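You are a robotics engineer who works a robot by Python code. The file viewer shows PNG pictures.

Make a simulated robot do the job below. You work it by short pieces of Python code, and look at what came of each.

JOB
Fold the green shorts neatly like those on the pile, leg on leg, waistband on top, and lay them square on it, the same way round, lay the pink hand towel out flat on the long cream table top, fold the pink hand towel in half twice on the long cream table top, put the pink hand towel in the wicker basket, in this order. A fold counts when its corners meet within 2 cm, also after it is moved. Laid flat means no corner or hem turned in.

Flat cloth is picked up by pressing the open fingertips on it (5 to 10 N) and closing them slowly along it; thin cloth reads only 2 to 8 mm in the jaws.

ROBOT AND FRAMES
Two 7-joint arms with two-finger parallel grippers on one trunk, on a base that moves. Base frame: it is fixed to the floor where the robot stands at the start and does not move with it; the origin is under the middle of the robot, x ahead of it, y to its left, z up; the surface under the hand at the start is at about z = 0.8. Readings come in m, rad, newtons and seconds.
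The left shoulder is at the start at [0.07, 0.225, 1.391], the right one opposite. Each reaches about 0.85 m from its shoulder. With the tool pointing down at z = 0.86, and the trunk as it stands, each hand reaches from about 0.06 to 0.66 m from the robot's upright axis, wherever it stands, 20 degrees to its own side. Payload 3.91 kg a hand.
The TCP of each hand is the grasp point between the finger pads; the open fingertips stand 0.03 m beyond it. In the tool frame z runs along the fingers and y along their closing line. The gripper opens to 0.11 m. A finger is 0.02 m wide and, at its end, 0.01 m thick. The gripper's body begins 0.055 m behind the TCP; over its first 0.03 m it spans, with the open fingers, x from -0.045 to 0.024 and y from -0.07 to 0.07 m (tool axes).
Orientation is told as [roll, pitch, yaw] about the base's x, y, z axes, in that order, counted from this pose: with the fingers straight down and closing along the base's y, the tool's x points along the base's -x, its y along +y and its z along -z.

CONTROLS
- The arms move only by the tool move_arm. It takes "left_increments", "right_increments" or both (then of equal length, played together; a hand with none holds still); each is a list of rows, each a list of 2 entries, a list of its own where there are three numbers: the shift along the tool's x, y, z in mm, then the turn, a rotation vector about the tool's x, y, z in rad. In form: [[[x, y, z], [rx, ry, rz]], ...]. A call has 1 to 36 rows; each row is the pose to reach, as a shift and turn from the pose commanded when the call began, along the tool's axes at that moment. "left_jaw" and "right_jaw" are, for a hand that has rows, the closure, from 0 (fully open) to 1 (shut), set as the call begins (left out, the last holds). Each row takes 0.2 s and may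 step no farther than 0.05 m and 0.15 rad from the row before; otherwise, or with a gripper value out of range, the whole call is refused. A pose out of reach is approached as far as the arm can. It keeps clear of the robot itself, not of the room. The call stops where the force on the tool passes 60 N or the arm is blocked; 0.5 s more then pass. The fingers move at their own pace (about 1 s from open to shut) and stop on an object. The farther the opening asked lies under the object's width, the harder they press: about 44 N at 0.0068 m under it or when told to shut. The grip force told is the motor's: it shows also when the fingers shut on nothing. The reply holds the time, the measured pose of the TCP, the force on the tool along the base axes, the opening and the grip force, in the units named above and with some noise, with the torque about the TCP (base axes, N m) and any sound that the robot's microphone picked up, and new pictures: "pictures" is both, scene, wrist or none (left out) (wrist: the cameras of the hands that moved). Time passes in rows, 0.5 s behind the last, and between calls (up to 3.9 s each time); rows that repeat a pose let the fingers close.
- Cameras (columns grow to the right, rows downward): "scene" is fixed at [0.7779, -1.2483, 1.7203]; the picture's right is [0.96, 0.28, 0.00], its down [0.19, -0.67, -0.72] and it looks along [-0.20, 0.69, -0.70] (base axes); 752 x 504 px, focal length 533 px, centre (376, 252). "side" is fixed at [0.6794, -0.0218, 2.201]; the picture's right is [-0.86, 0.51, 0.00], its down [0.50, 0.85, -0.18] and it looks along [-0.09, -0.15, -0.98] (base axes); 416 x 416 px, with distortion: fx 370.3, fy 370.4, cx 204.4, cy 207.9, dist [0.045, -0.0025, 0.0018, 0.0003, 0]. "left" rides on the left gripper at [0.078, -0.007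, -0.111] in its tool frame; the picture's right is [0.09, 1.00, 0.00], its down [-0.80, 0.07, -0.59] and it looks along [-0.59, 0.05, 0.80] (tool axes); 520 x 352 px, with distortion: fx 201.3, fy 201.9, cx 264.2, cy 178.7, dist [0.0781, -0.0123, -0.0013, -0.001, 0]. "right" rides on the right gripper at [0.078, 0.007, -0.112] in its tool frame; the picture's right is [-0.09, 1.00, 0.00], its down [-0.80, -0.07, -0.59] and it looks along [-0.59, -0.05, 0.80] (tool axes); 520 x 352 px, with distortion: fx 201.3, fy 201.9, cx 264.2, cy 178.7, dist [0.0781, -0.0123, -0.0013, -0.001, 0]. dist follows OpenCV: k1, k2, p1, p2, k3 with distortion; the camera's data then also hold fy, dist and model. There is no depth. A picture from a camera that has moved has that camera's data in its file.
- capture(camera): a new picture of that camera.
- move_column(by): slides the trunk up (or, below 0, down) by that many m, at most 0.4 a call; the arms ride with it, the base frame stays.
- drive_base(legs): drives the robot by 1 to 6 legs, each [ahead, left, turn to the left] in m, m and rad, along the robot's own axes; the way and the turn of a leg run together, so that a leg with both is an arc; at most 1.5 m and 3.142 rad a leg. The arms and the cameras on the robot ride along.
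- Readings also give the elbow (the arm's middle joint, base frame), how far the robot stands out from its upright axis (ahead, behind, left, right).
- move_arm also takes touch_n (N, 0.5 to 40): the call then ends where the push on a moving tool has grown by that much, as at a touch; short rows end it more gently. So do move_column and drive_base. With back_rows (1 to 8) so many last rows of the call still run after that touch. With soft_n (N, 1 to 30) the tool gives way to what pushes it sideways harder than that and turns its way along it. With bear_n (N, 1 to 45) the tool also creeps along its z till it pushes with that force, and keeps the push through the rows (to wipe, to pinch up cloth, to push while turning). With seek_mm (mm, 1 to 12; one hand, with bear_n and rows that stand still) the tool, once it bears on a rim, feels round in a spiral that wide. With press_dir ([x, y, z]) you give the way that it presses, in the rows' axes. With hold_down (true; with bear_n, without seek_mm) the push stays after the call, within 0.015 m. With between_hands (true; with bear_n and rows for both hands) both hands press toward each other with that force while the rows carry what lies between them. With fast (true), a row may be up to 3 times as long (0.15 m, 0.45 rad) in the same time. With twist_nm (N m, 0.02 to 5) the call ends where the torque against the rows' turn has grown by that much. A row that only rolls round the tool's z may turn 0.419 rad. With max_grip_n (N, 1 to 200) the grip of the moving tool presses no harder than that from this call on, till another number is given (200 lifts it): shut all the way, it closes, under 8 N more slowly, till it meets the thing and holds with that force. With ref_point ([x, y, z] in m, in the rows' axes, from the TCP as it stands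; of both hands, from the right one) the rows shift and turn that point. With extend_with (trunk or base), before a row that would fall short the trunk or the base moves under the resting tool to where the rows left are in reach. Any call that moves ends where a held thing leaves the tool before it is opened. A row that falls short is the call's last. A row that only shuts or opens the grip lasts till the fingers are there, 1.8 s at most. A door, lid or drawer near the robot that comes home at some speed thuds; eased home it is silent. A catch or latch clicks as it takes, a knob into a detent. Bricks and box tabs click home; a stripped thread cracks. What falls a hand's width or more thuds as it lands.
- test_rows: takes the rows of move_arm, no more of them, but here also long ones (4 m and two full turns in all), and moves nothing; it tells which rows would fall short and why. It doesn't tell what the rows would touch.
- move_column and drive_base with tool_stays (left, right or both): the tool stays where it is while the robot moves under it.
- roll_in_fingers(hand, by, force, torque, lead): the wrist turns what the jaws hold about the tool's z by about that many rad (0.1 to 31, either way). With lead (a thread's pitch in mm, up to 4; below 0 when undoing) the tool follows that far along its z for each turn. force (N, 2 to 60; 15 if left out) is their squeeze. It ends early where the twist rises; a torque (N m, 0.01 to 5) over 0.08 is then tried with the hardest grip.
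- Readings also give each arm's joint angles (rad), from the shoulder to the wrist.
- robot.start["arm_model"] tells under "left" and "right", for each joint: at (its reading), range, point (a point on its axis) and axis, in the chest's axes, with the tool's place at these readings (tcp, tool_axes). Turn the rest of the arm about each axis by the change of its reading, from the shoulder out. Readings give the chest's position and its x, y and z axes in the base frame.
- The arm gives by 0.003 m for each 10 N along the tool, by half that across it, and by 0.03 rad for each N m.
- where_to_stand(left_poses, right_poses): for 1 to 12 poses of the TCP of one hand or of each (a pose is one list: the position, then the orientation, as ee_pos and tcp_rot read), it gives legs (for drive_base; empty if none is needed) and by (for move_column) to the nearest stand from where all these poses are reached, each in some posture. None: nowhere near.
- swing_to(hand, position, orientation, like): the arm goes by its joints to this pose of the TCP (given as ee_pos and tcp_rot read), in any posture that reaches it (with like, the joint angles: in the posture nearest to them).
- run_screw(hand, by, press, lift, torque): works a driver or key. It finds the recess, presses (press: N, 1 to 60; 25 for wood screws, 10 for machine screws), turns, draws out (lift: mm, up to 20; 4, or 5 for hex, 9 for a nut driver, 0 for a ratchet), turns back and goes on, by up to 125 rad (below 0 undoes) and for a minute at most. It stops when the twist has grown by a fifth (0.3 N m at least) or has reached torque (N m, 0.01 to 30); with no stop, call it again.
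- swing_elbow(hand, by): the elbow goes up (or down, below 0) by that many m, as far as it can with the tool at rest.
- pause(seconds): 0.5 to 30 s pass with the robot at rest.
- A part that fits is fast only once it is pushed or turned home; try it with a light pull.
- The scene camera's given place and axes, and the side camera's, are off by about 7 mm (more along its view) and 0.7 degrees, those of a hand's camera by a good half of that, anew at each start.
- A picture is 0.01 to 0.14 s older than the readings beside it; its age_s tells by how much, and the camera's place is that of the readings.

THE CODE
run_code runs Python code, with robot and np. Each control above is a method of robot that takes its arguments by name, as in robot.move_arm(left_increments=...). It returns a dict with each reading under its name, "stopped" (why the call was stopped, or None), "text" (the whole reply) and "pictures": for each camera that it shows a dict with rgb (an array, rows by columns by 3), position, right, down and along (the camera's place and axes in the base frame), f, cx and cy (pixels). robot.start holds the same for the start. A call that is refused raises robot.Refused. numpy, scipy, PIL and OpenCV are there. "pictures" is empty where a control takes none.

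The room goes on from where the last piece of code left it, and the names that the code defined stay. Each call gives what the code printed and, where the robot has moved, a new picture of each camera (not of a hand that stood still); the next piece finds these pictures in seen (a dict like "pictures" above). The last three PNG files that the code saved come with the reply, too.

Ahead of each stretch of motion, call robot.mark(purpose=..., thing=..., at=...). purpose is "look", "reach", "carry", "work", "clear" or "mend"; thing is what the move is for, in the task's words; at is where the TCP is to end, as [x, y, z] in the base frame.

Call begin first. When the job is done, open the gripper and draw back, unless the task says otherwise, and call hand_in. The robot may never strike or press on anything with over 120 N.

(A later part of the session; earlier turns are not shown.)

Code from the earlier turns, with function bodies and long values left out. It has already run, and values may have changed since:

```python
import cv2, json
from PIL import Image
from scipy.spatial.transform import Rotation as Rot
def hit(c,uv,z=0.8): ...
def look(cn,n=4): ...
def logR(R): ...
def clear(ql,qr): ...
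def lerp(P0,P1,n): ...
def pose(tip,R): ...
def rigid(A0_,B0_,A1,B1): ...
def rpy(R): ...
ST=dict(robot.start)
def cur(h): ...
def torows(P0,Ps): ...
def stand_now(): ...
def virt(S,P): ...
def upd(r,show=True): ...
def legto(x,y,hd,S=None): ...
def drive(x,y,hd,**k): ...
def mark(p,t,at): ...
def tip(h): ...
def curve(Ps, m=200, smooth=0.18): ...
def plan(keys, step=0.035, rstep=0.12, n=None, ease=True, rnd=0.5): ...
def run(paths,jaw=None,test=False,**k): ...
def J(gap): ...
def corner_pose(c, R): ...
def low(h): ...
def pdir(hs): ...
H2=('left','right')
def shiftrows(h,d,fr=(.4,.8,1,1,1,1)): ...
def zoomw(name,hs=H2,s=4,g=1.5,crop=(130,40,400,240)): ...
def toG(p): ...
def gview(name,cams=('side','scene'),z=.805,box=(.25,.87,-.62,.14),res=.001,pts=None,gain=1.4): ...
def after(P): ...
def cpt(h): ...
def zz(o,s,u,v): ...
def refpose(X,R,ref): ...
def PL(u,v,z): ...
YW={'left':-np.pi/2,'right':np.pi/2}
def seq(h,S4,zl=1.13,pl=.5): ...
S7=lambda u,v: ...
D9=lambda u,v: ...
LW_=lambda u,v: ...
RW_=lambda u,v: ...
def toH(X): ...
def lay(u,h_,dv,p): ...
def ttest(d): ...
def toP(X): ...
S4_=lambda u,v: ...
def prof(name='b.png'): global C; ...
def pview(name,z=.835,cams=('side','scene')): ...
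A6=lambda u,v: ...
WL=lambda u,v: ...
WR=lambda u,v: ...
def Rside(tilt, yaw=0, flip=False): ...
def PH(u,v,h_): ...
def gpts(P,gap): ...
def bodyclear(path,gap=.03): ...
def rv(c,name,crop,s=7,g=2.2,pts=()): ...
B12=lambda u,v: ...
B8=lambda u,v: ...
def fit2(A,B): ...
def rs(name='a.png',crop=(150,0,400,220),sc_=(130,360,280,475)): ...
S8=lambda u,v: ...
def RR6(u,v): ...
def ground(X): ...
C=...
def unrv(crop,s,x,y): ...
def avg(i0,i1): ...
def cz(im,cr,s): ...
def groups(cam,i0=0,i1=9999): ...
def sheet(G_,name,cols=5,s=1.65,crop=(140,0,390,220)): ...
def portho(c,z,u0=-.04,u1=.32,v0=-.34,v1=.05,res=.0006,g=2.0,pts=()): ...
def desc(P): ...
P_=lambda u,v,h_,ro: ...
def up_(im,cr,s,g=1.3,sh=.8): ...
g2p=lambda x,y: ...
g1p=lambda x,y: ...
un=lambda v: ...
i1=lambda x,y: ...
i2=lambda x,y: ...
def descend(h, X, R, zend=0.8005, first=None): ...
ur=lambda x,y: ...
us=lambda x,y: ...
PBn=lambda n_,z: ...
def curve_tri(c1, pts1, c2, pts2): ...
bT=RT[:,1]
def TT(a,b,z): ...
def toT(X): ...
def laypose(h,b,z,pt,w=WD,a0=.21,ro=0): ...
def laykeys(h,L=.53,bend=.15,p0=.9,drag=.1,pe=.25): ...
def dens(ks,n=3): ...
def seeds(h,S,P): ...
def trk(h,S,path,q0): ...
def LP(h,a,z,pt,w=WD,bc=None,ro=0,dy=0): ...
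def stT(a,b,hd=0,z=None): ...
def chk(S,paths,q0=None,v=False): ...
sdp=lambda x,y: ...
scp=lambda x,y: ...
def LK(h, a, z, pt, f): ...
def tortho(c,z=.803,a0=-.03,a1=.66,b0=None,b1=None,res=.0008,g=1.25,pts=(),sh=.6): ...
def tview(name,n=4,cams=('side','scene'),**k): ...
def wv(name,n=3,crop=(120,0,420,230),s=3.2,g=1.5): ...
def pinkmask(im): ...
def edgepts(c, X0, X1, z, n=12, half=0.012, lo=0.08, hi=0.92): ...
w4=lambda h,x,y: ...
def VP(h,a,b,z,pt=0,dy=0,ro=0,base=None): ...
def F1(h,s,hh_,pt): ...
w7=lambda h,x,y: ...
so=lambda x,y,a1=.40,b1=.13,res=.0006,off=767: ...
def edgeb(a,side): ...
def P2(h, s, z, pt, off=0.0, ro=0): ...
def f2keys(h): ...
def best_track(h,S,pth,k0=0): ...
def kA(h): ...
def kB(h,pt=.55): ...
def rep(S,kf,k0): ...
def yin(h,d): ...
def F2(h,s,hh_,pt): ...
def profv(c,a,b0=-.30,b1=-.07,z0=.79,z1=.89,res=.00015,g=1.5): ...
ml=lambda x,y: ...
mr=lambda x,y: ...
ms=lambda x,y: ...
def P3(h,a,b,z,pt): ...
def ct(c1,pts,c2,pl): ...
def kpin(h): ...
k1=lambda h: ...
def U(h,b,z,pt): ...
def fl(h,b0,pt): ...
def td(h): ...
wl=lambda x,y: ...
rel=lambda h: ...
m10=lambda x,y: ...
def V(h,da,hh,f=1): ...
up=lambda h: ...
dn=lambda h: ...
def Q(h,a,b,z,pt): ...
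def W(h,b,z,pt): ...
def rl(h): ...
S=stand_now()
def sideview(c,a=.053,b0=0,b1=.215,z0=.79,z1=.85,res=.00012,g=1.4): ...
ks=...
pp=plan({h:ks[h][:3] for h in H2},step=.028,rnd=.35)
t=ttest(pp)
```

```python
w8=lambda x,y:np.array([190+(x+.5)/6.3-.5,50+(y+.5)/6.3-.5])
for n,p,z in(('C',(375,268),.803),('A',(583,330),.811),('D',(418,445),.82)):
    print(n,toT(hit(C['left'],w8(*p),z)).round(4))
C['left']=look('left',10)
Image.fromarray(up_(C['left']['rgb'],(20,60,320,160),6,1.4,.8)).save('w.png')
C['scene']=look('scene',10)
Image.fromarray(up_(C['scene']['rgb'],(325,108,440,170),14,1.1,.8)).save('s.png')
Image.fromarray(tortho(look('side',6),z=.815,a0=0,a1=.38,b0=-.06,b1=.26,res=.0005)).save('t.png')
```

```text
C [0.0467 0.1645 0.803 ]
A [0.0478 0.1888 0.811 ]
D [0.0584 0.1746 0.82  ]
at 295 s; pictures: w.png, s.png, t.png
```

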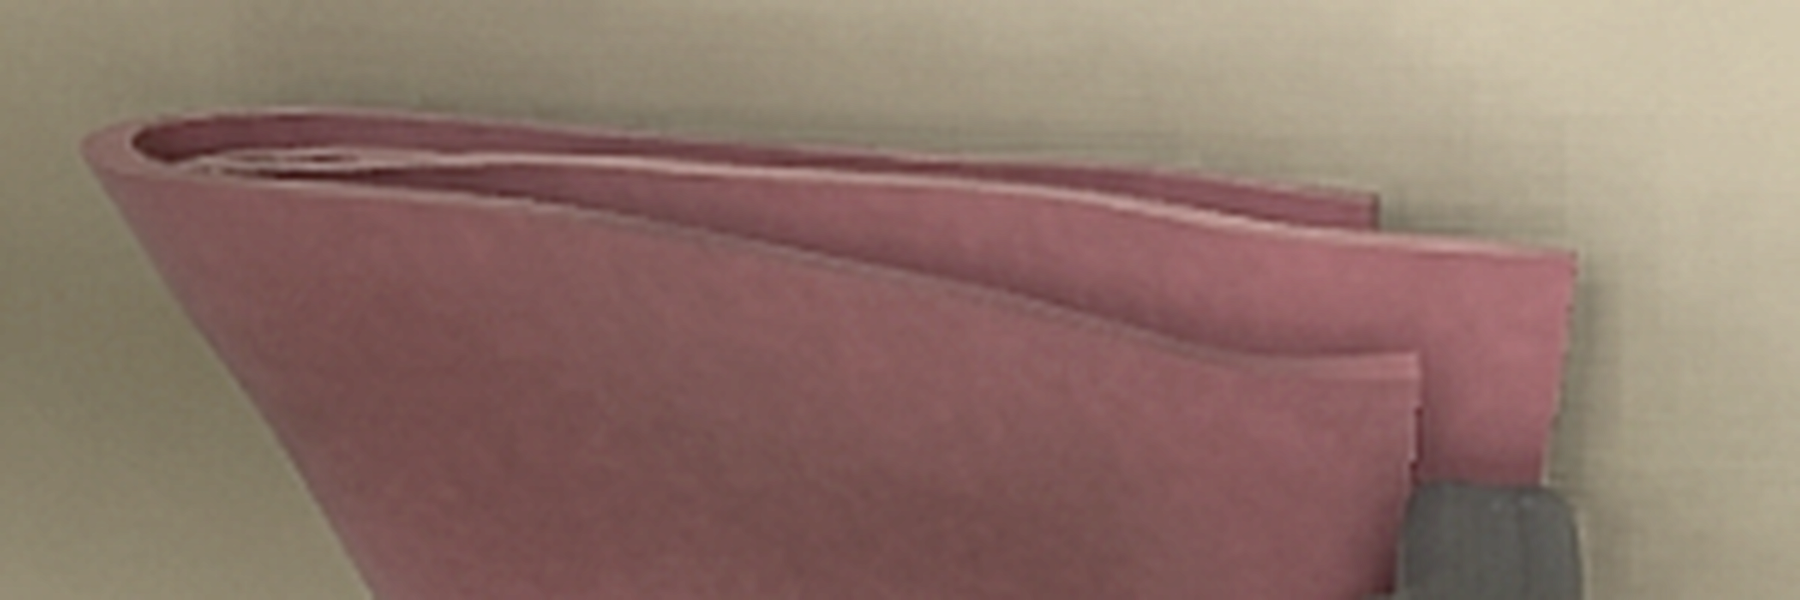

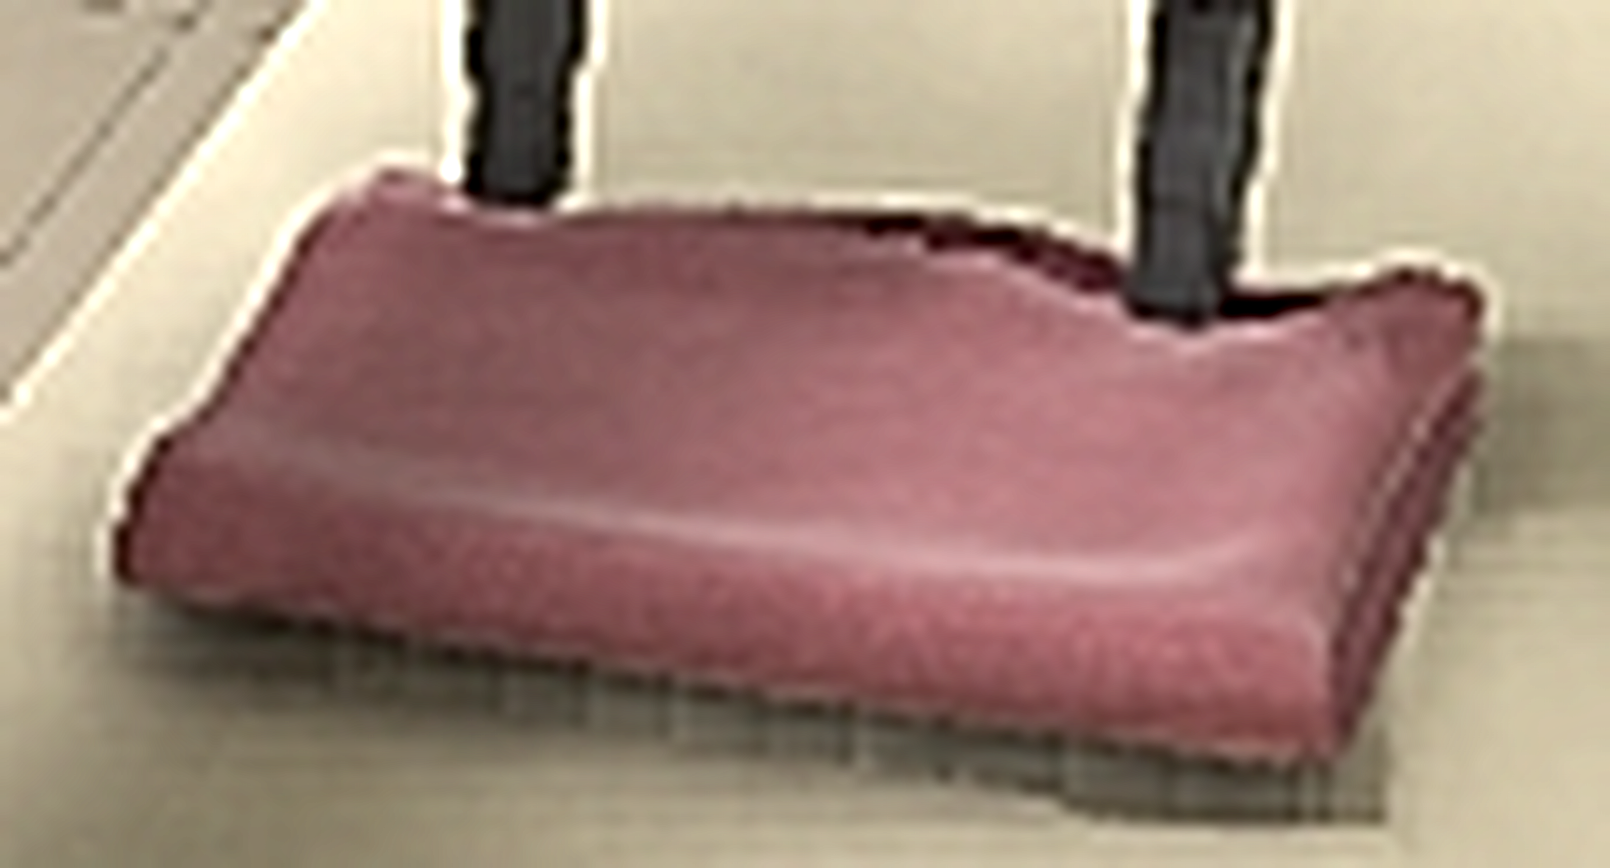

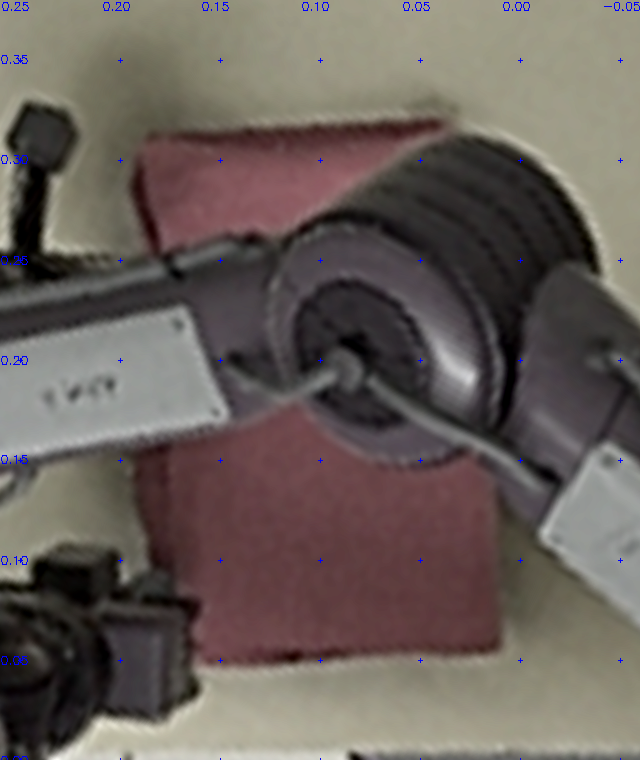

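```python
pa={'left':[P3('left',.085,.1825,.822,-.23),P3('left',.085,.182,.835,-.16),P3('left',.084,.179,.838,-.09),P3('left',.083,.177,.834,-.05)]}
mark('mend','pink hand towel',pa['left'][-1][0])
run({'left':pa['left'][:1]+pa['left']},jaw={'left':J(.046)}) if False else run({'left':[P3('left',.085,.1825,.826,-.24)]+pa['left'][1:]},jaw={'left':J(.046)})
print(toT(tip('left')).round(4))
C['left']=look('left',8)
Image.fromarray(np.hstack([up_(C['left']['rgb'],(190,50,340,200),5,1.4,.8),tortho(C['left'],z=.814,a0=0.03,a1=.18,b0=.12,b1=.22,res=.0002,g=1.4)[:750]])).save('w.png')
```

```text
t 295.8 stopped: None base [0.1121, -0.1232, 0.915] chest z 1.3346
  left [0.3271, 0.1733, 0.8642] [-0.051, 0.002, -0.085] F [0.7, 1.5, -0.1] gap 0.0456 0.0 q [1.358, 0.202, -2.026, 1.625, -1.065, -0.192, 1.974]
  right [0.4868, 0.179, 0.8407] [0.251, 0.0, 3.06] F [1.8, 0.1, 1.3] gap 0.0027 43.6 q [1.363, 0.157, -2.126, 1.101, -1.182, 0.169, 0.428]
  >> ["left joints allow a turn about the tool's z of: [5.236, -1.222]"]
[0.0829 0.1768 0.8342]
at 296 s; pictures: scene, left, side, w.png
```

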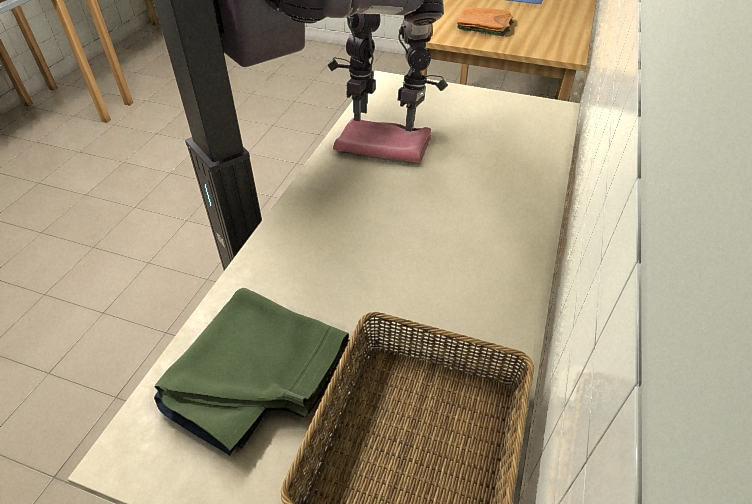

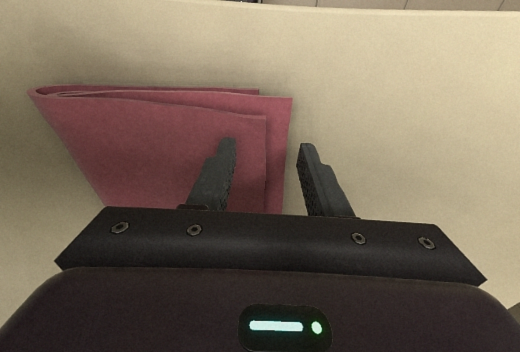

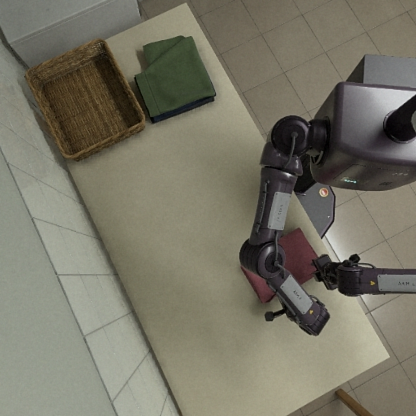

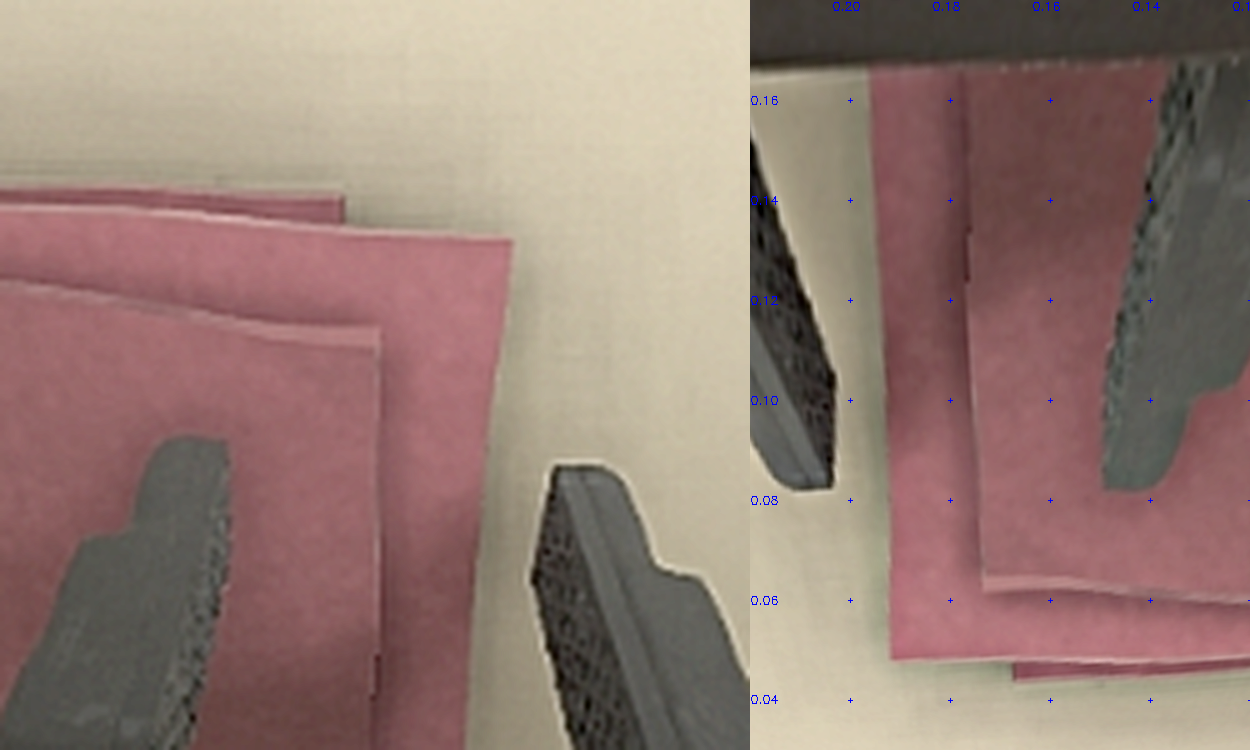

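```python
pa={'left':shiftrows('left',[0,0,.8088-tip('left')[2]],fr=(.5,.85,1,1))}
mark('mend','pink hand towel',pa['left'][-1][0])
run(pa)
print([toT(tip('left')+s*yin('left',bT)*.023).round(4) for s in(-1,1)],ST['left_mean force'])
Lp=C['left'];C['left']=look('left',8);C['scene']=look('scene',8)
Image.fromarray(np.hstack([up_(C['left']['rgb'],(190,50,340,200),5,1.4,.8),cv2.resize(up_(C['scene']['rgb'],(335,105,395,150),16,1.1,.8),(1000,750))])).save('w.png')
```

```text
t 296.8 stopped: None base [0.1121, -0.1232, 0.915] chest z 1.3358
  left [0.3272, 0.173, 0.8407] [-0.056, 0.002, -0.085] F [0.3, 0.9, 7.2] gap 0.0456 0.4 q [1.321, 0.178, -2.068, 1.559, -1.007, -0.19, 1.937]
  right [0.4866, 0.1789, 0.8407] [0.251, 0.0, 3.06] F [2.2, 0.2, 1.2] gap 0.0027 44.0 q [1.36, 0.155, -2.128, 1.096, -1.18, 0.169, 0.426]
  >> ["left joints allow a turn about the tool's z of: [5.236, -1.396]"]
[array([0.0823, 0.1534, 0.812 ]), array([0.0836, 0.1993, 0.8095])] [1.28, 1.55, -1.07]
at 297 s; pictures: scene, left, side, w.png
```

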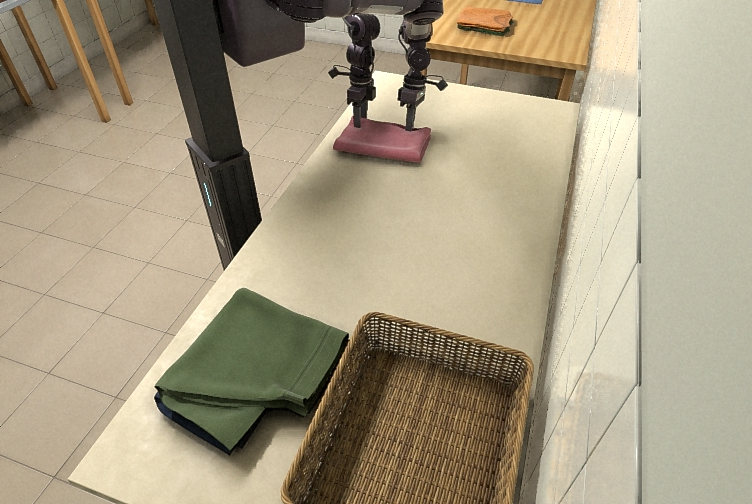

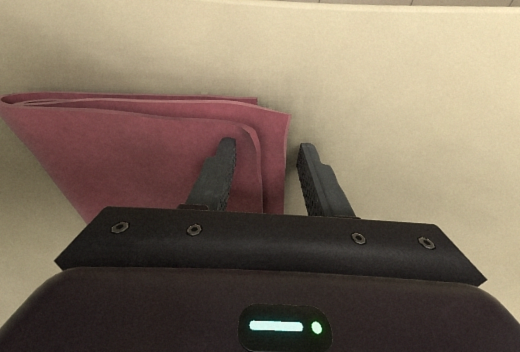

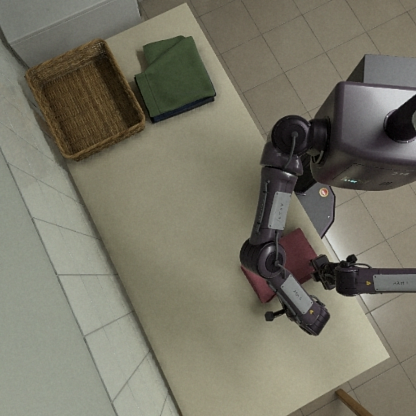

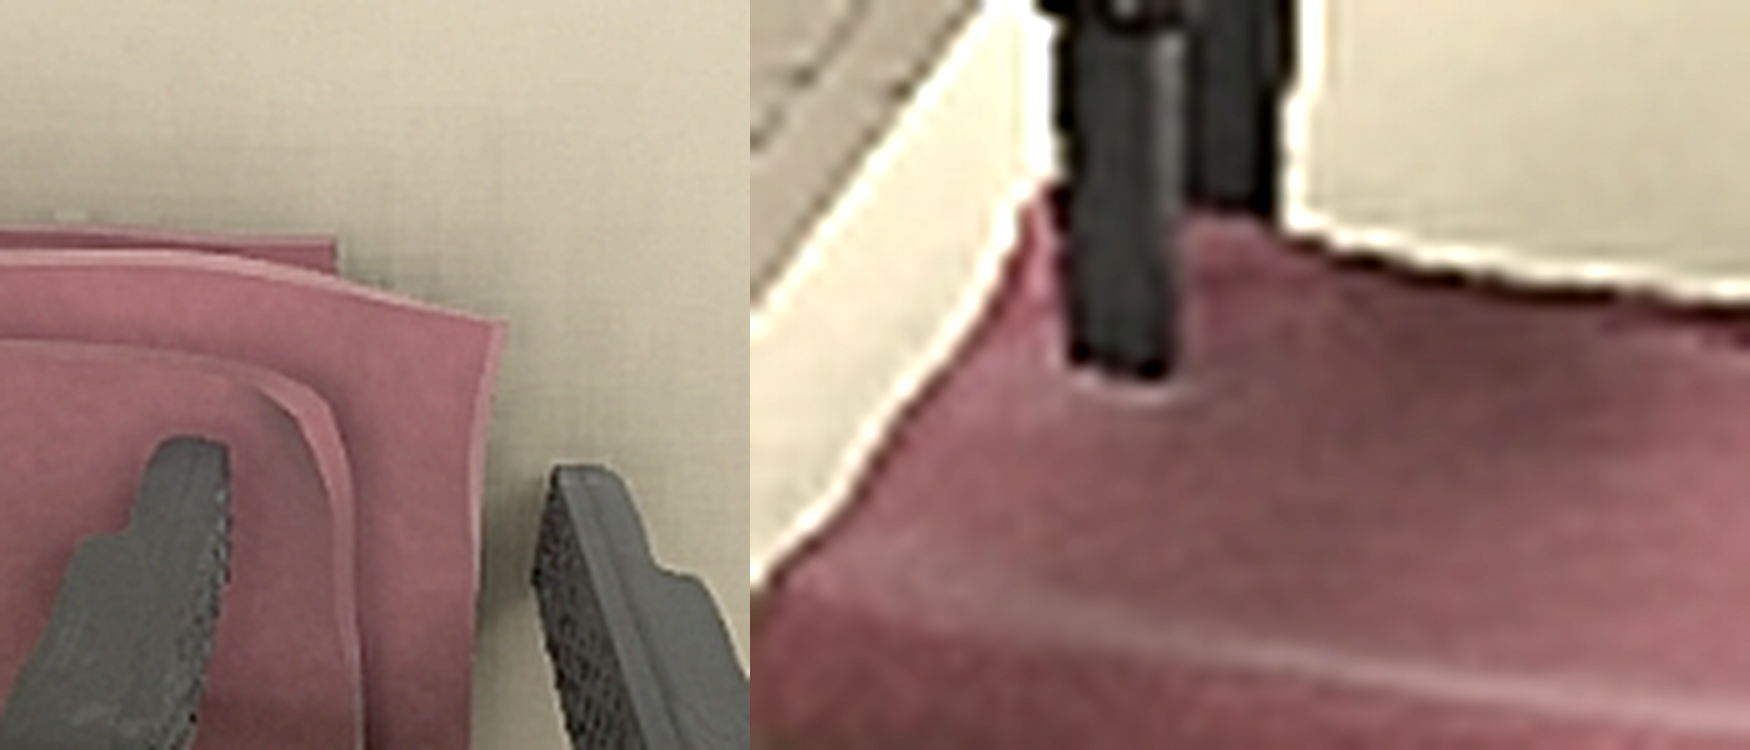

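```python
px=np.array([190+507.5/5-.5,50+322.5/5-.5])
print([toT(hit(C['left'],px,z)).round(4).tolist() for z in(.815,.82,.825)])
p0,R0l=cur('left');piv=tip('left')-yin('left',bT)*.024
def rotp(dp):
    Q=Rot.from_rotvec(logR(P3('left',0,0,0,dp)[1]@P3('left',0,0,0,0)[1].T)).as_matrix()
    return (piv+Q@(p0-piv)+[0,0,dp*.002],Q@R0l)
mark('mend','pink hand towel',p0-.019*bT)
run({'left':[rotp(.09),rotp(.185)]})
print([toT(tip('left')+s*yin('left',bT)*.023).round(4) for s in(-1,1)])
if 2.5<ST['left_force'][2]<18:
    run({'left':shiftrows('left',yin('left',-bT)*.0195,fr=(.6,1,1,1,1))},jaw={'left':1})
print(toT(tip('left')).round(4))
C['left']=look('left',8)
Image.fromarray(up_(C['left']['rgb'],(190,50,340,200),6,1.4,.8)).save('w.png')
```

```text
[[0.052, 0.1899, 0.815], [0.0503, 0.1894, 0.82], [0.0487, 0.189, 0.825]]
t 297.6 stopped: None base [0.1121, -0.1232, 0.915] chest z 1.3357
  left [0.3271, 0.1669, 0.8455] [0.134, 0.002, -0.089] F [-2.0, 0.3, 8.2] gap 0.0456 0.0 q [1.326, 0.082, -2.093, 1.599, -1.105, -0.377, 2.094]
  right [0.4866, 0.1789, 0.8408] [0.25, 0.0, 3.06] F [2.2, 0.9, 1.2] gap 0.0027 43.9 q [1.36, 0.155, -2.128, 1.094, -1.18, 0.169, 0.424]
  >> ["left joints allow a turn about the tool's z of: [5.411, -1.222]"]
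[array([0.0827, 0.1532, 0.8127]), array([0.0841, 0.1987, 0.8188])]
t 298.9 stopped: None base [0.1121, -0.1232, 0.915] chest z 1.3357
  left [0.3271, 0.1464, 0.845] [0.134, -0.005, -0.084] F [1.3, -2.2, 12.4] gap 0.0069 30.8 q [1.304, 0.051, -2.084, 1.611, -1.126, -0.407, 2.147]
  right [0.4864, 0.1788, 0.8408] [0.25, -0.002, 3.06] F [1.6, 1.3, 1.2] gap 0.0027 43.6 q [1.36, 0.154, -2.128, 1.093, -1.18, 0.171, 0.424]
  >> ["left joints allow a turn about the tool's z of: [5.411, -1.047]"]
[0.0848 0.1555 0.8153]
at 299 s; pictures: scene, left, side, w.png
```

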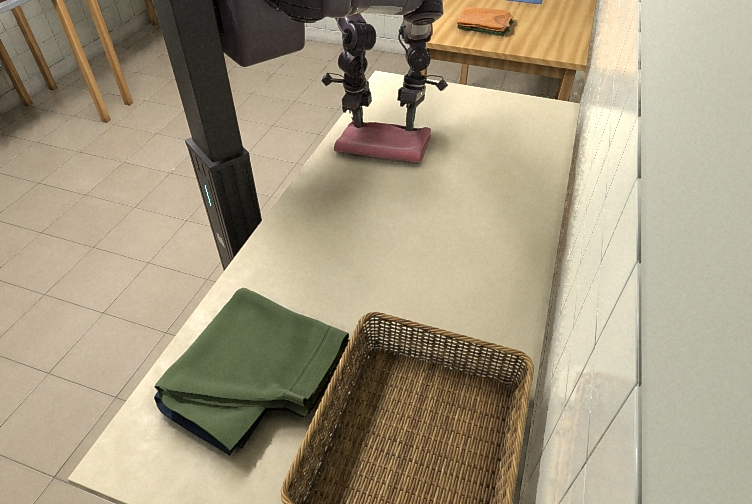

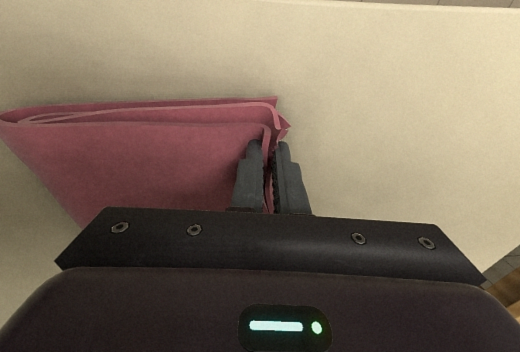

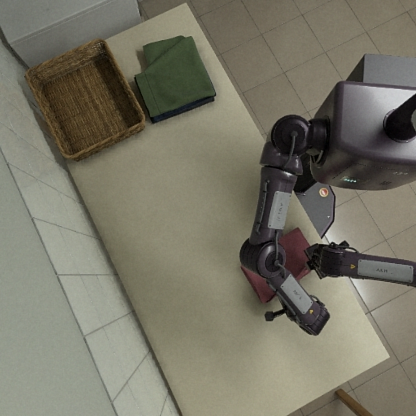

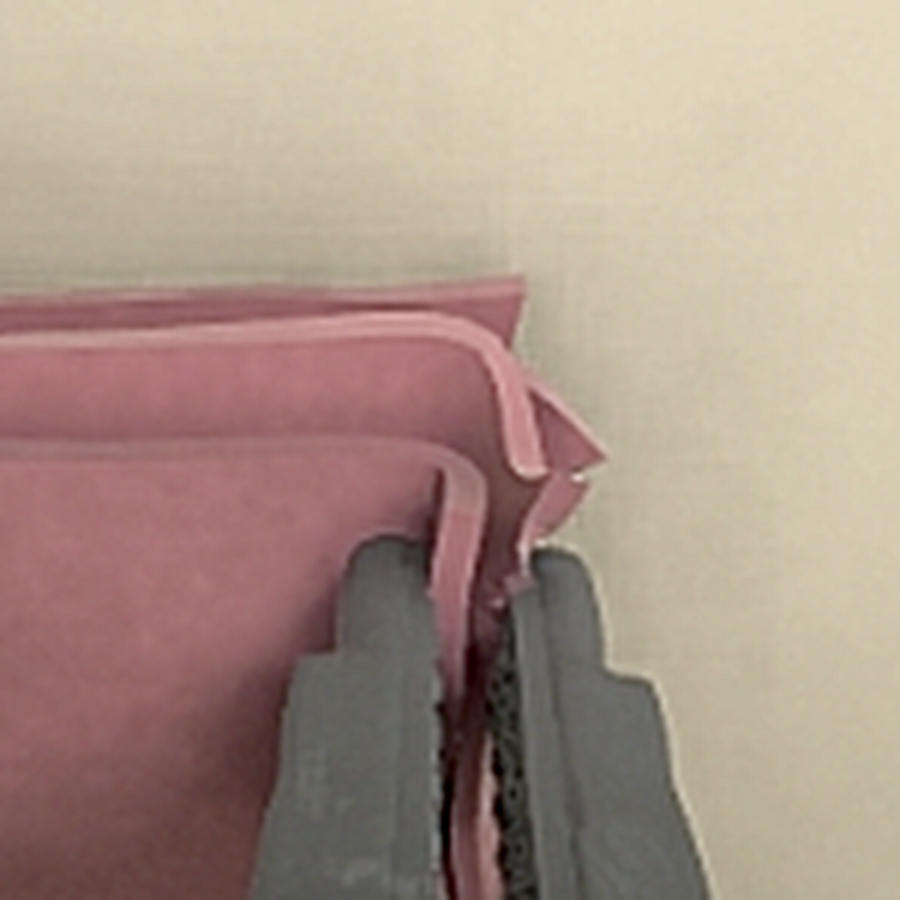

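```python
for h in ['left','right']:
    print(h, toT(tip(h)), ST[h+'_finger_gap'], ST[h+'_force'])
```

```text
left [0.0848 0.1555 0.8153] 0.0069 [1.3, -2.2, 12.4]
right [0.2415 0.1855 0.8117] 0.0027 [1.6, 1.3, 1.2]
at 299 s; pictures: none, as the robot has not moved
```

```python
wv('w.png',3,(60,0,460,300),2.3)
tview('t.png',4,a0=-.03,a1=.40,b0=-.05,b1=.30,res=.0006,z=.812)
print(ST['left_joint angles'],ST['right_joint angles'])
print([ (h,np.round(toT(cur(h)[0]),4)) for h in H2])
```

```text
[1.304, 0.051, -2.084, 1.611, -1.126, -0.407, 2.147] [1.36, 0.154, -2.128, 1.093, -1.18, 0.171, 0.424]
[('left', array([0.0845, 0.1515, 0.845 ])), ('right', array([0.2417, 0.1929, 0.8408]))]
at 299 s; pictures: w.png, t.png
```

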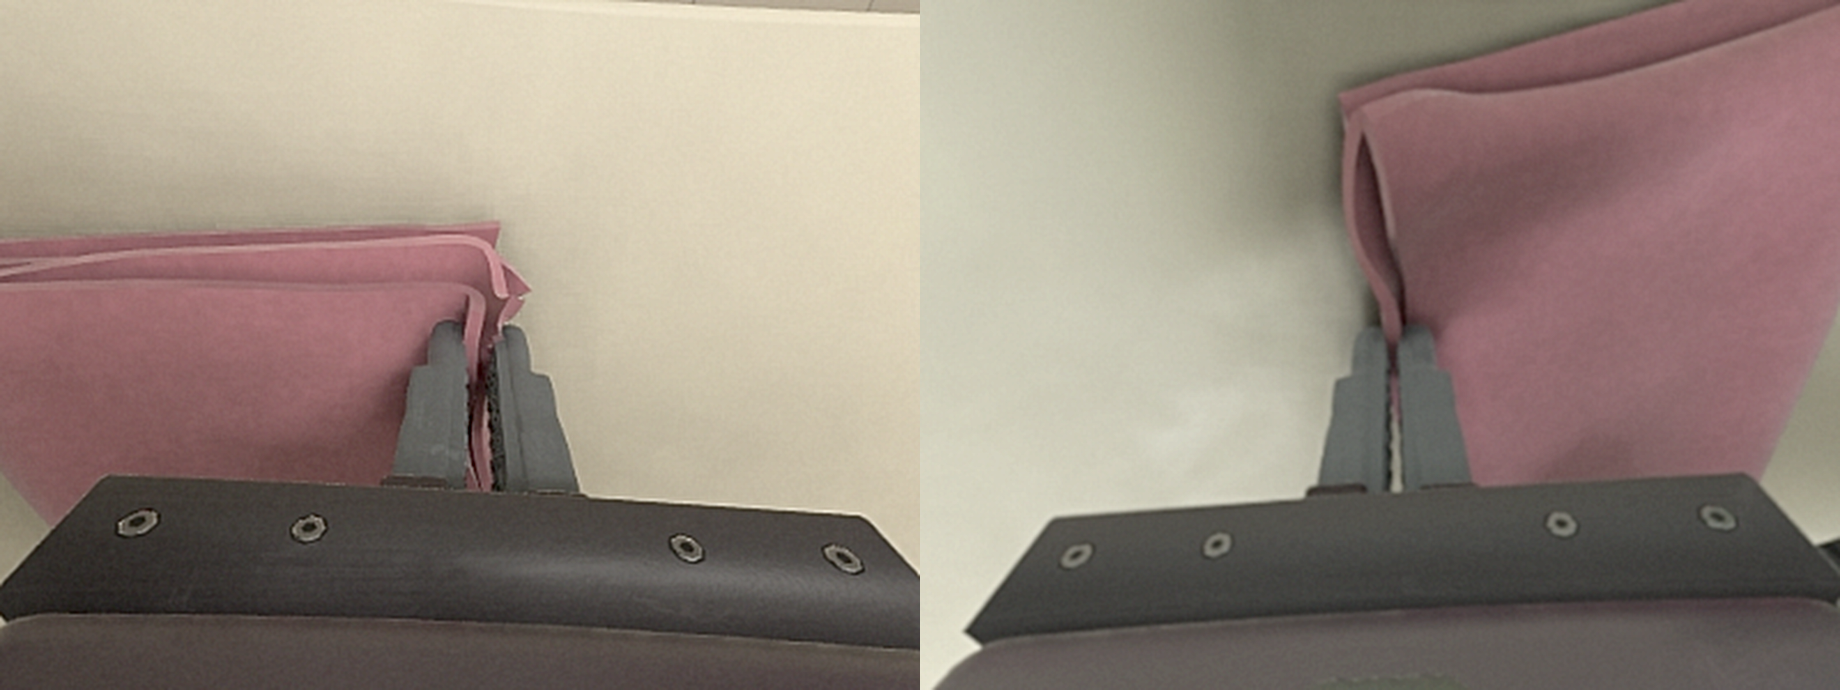

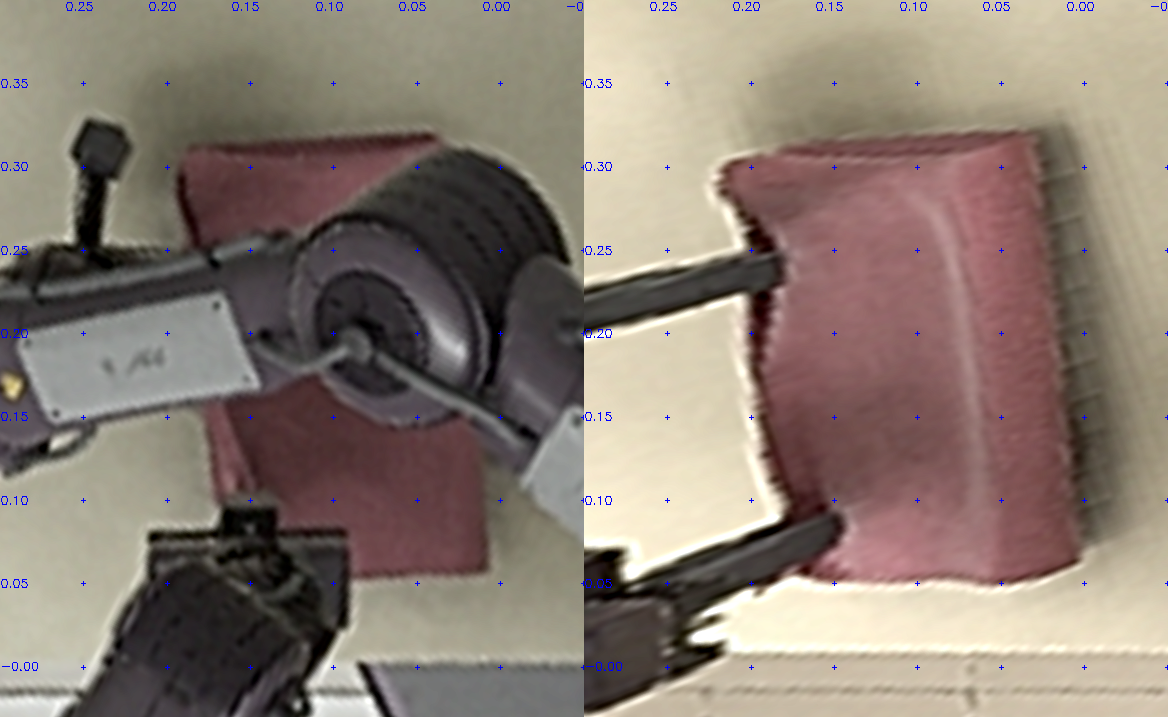

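```python
print(YW)
kL=[P3('left',.0845,.151,.84,.0),P3('left',.0835,.135,.876,-.25),P3('left',.082,.104,.914,-.5)]
kR=[P3('right',.2412,.180,.84,-.27),P3('right',.2402,.163,.876,-.33),P3('right',.239,.132,.916,-.38)]
pp=plan({'left':kL,'right':kR},step=.022,rstep=.1)
print(len(pp['left']),ttest(pp))
print(chk(stand_now(),pp))
for h in H2: print(np.round(logR(cur(h)[1]@P3(h,0,0,0,.13 if h=='left' else -.25)[1].T),3))
```

```text
{'left': -1.5707963267948966, 'right': 1.5707963267948966}
9 every row is in reach
({'left': 0.0, 'right': 0.0}, array([0.046, 0.125]), {'left': 0.25, 'right': 0.16})
[ 0.004 -0.005 -0.002]
[0.    0.002 0.   ]
at 299 s; pictures: scene, side
```

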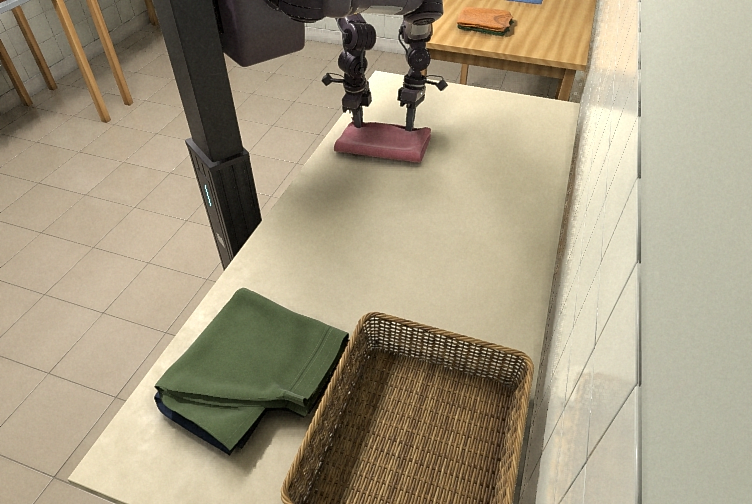

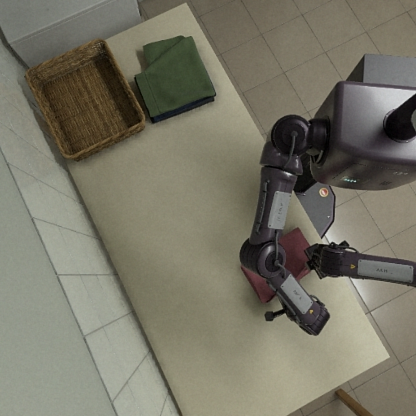

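```python
mark('mend','pink hand towel',pp['left'][-1][0])
run(pp)
for h in H2: print(h,np.round(toT(tip(h)),4),ST[h+'_finger_gap'],ST[h+'_force'])
wv('w.png',3,(60,0,460,300),2.3)
C['scene']=look('scene',4)
Image.fromarray(up_(C['scene']['rgb'],(320,80,450,175),8,1.3,.6)).save('s.png')
```

```text
t 301.3 stopped: None base [0.1121, -0.1232, 0.915] chest z 1.3344
  left [0.322, 0.1146, 0.9355] [-0.492, 0.007, -0.085] F [5.1, 3.0, -2.8] gap 0.0064 29.1 q [1.358, 0.337, -1.85, 1.719, -1.084, 0.209, 1.932]
  right [0.4805, 0.1285, 0.9422] [0.375, 0.004, 3.06] F [-1.0, 1.4, -3.9] gap 0.0027 44.0 q [1.634, 0.284, -2.157, 1.496, -1.318, 0.314, 0.592]
  >> ["left joints allow a turn about the tool's z of: [5.411, -1.222]", "right joints allow a turn about the tool's z of: [2.443, -3.665]"]
left [0.0806 0.1053 0.9091] 0.0064 [5.1, 3.0, -2.8]
right [0.2385 0.1313 0.9143] 0.0027 [-1.0, 1.4, -3.9]
at 301 s; pictures: scene, right, left, side, w.png, s.png
```

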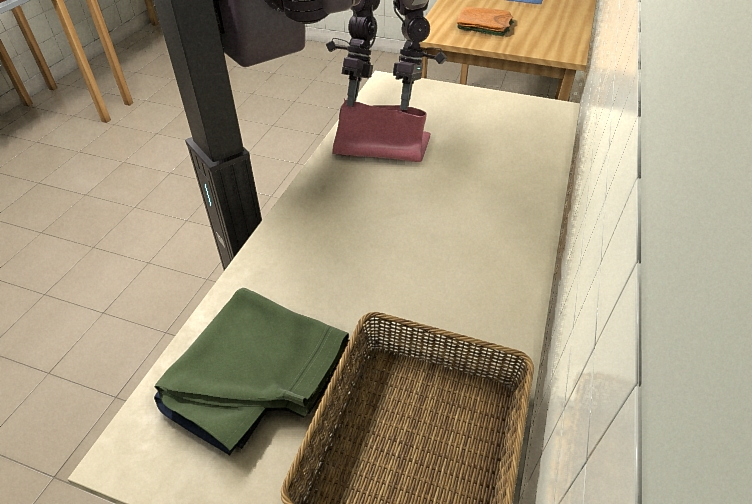

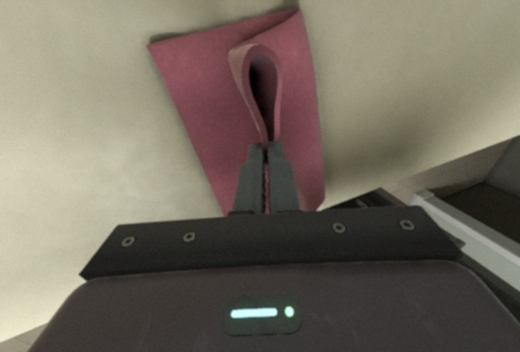

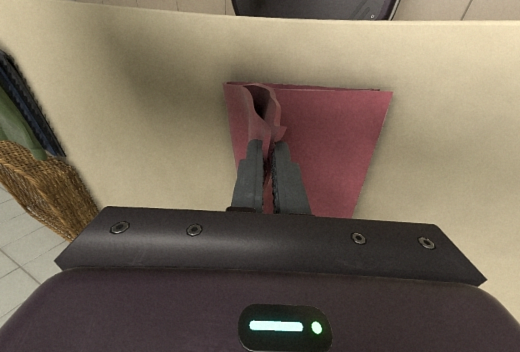

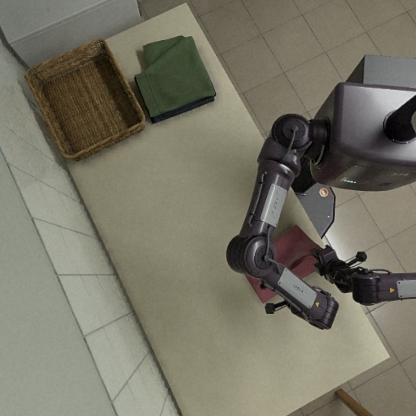

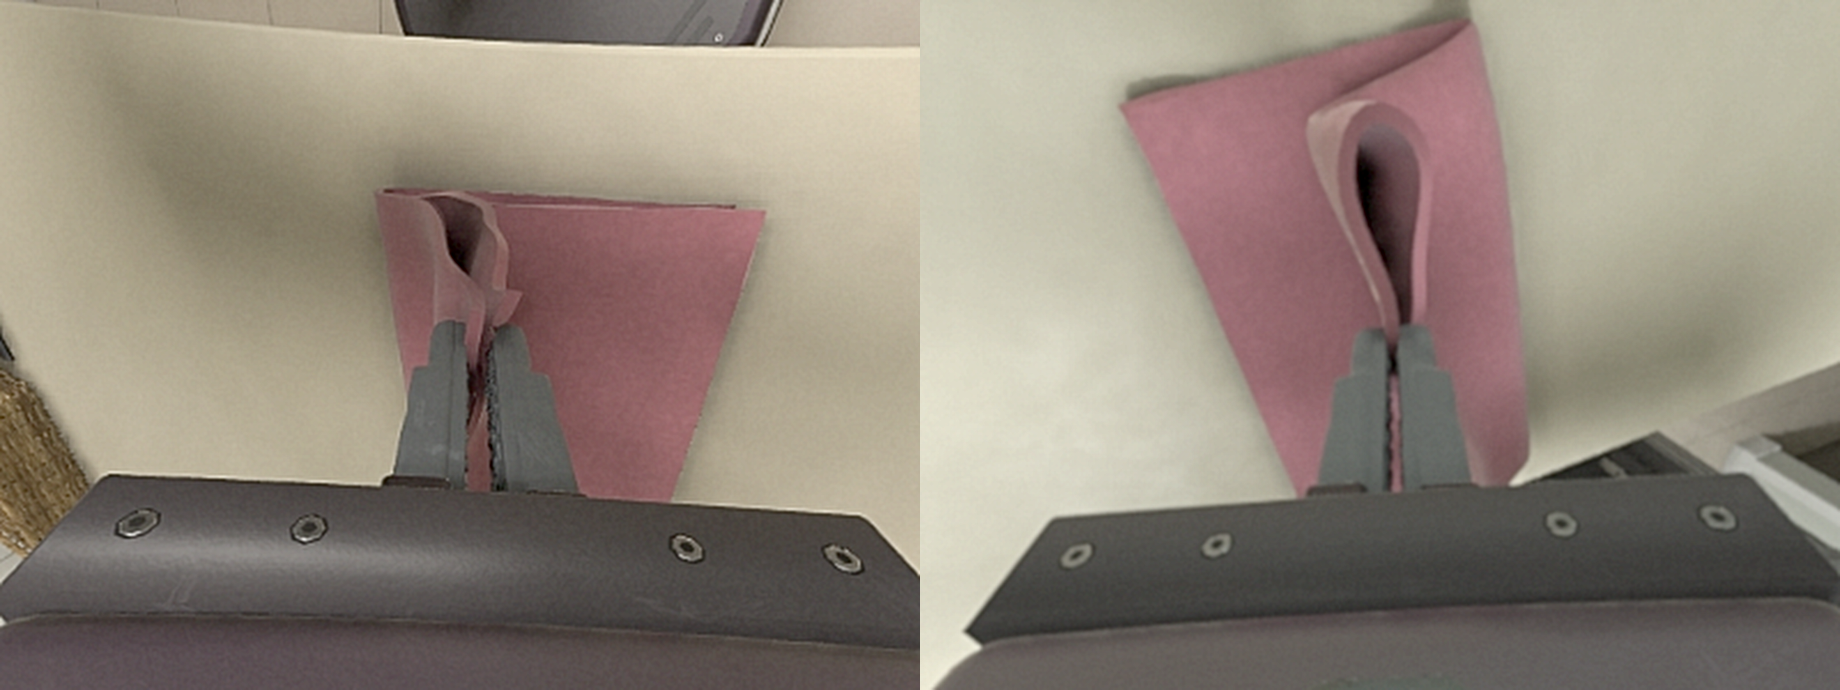

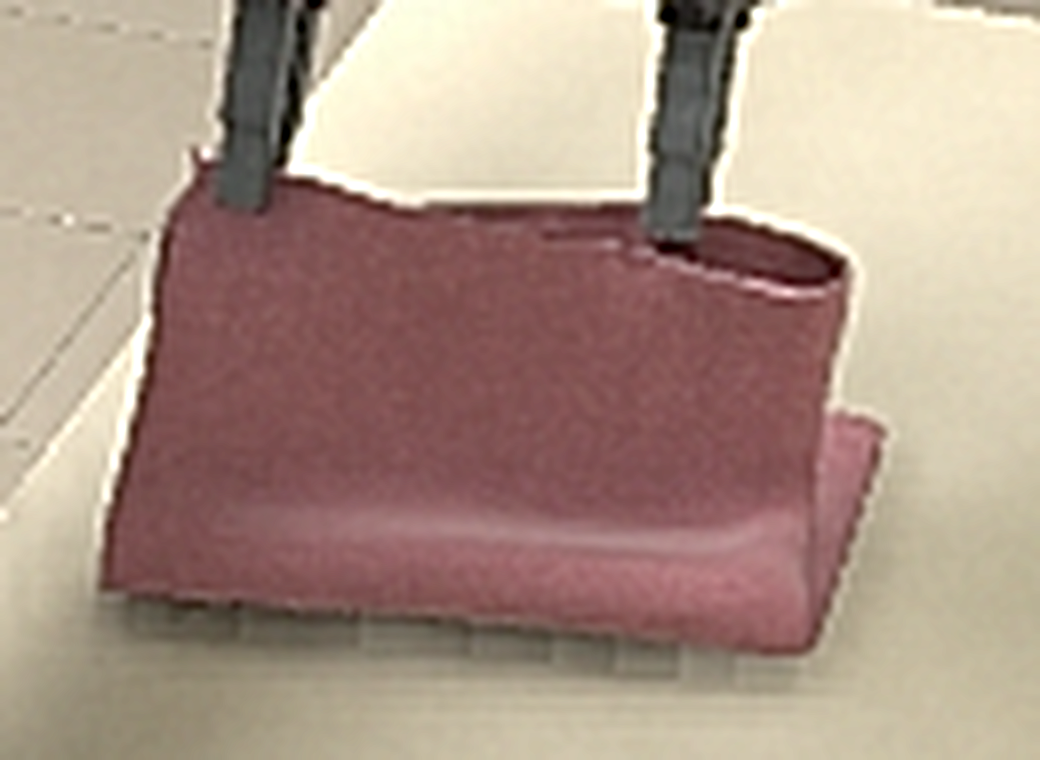

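```python
c=C['left']=look('left',6)
Image.fromarray(np.hstack([tortho(c,z=.808,a0=.02,a1=.2,b0=-.02,b1=.22,res=.00025,g=1.4)])).save('t.png')
Image.fromarray(up_(c['rgb'],(200,60,410,170),8,1.5,.7)).save('l.png')
c=C['right']=look('right',6)
Image.fromarray(np.hstack([tortho(c,z=.812,a0=.16,a1=.35,b0=-.02,b1=.22,res=.00025,g=1.4)])).save('t2.png')
print(toT(C['left']['position']),toT(C['right']['position']))
```

```text
[0.0097 0.1633 1.0303] [0.3173 0.1746 1.0435]
at 301 s; pictures: t.png, l.png, t2.png
```

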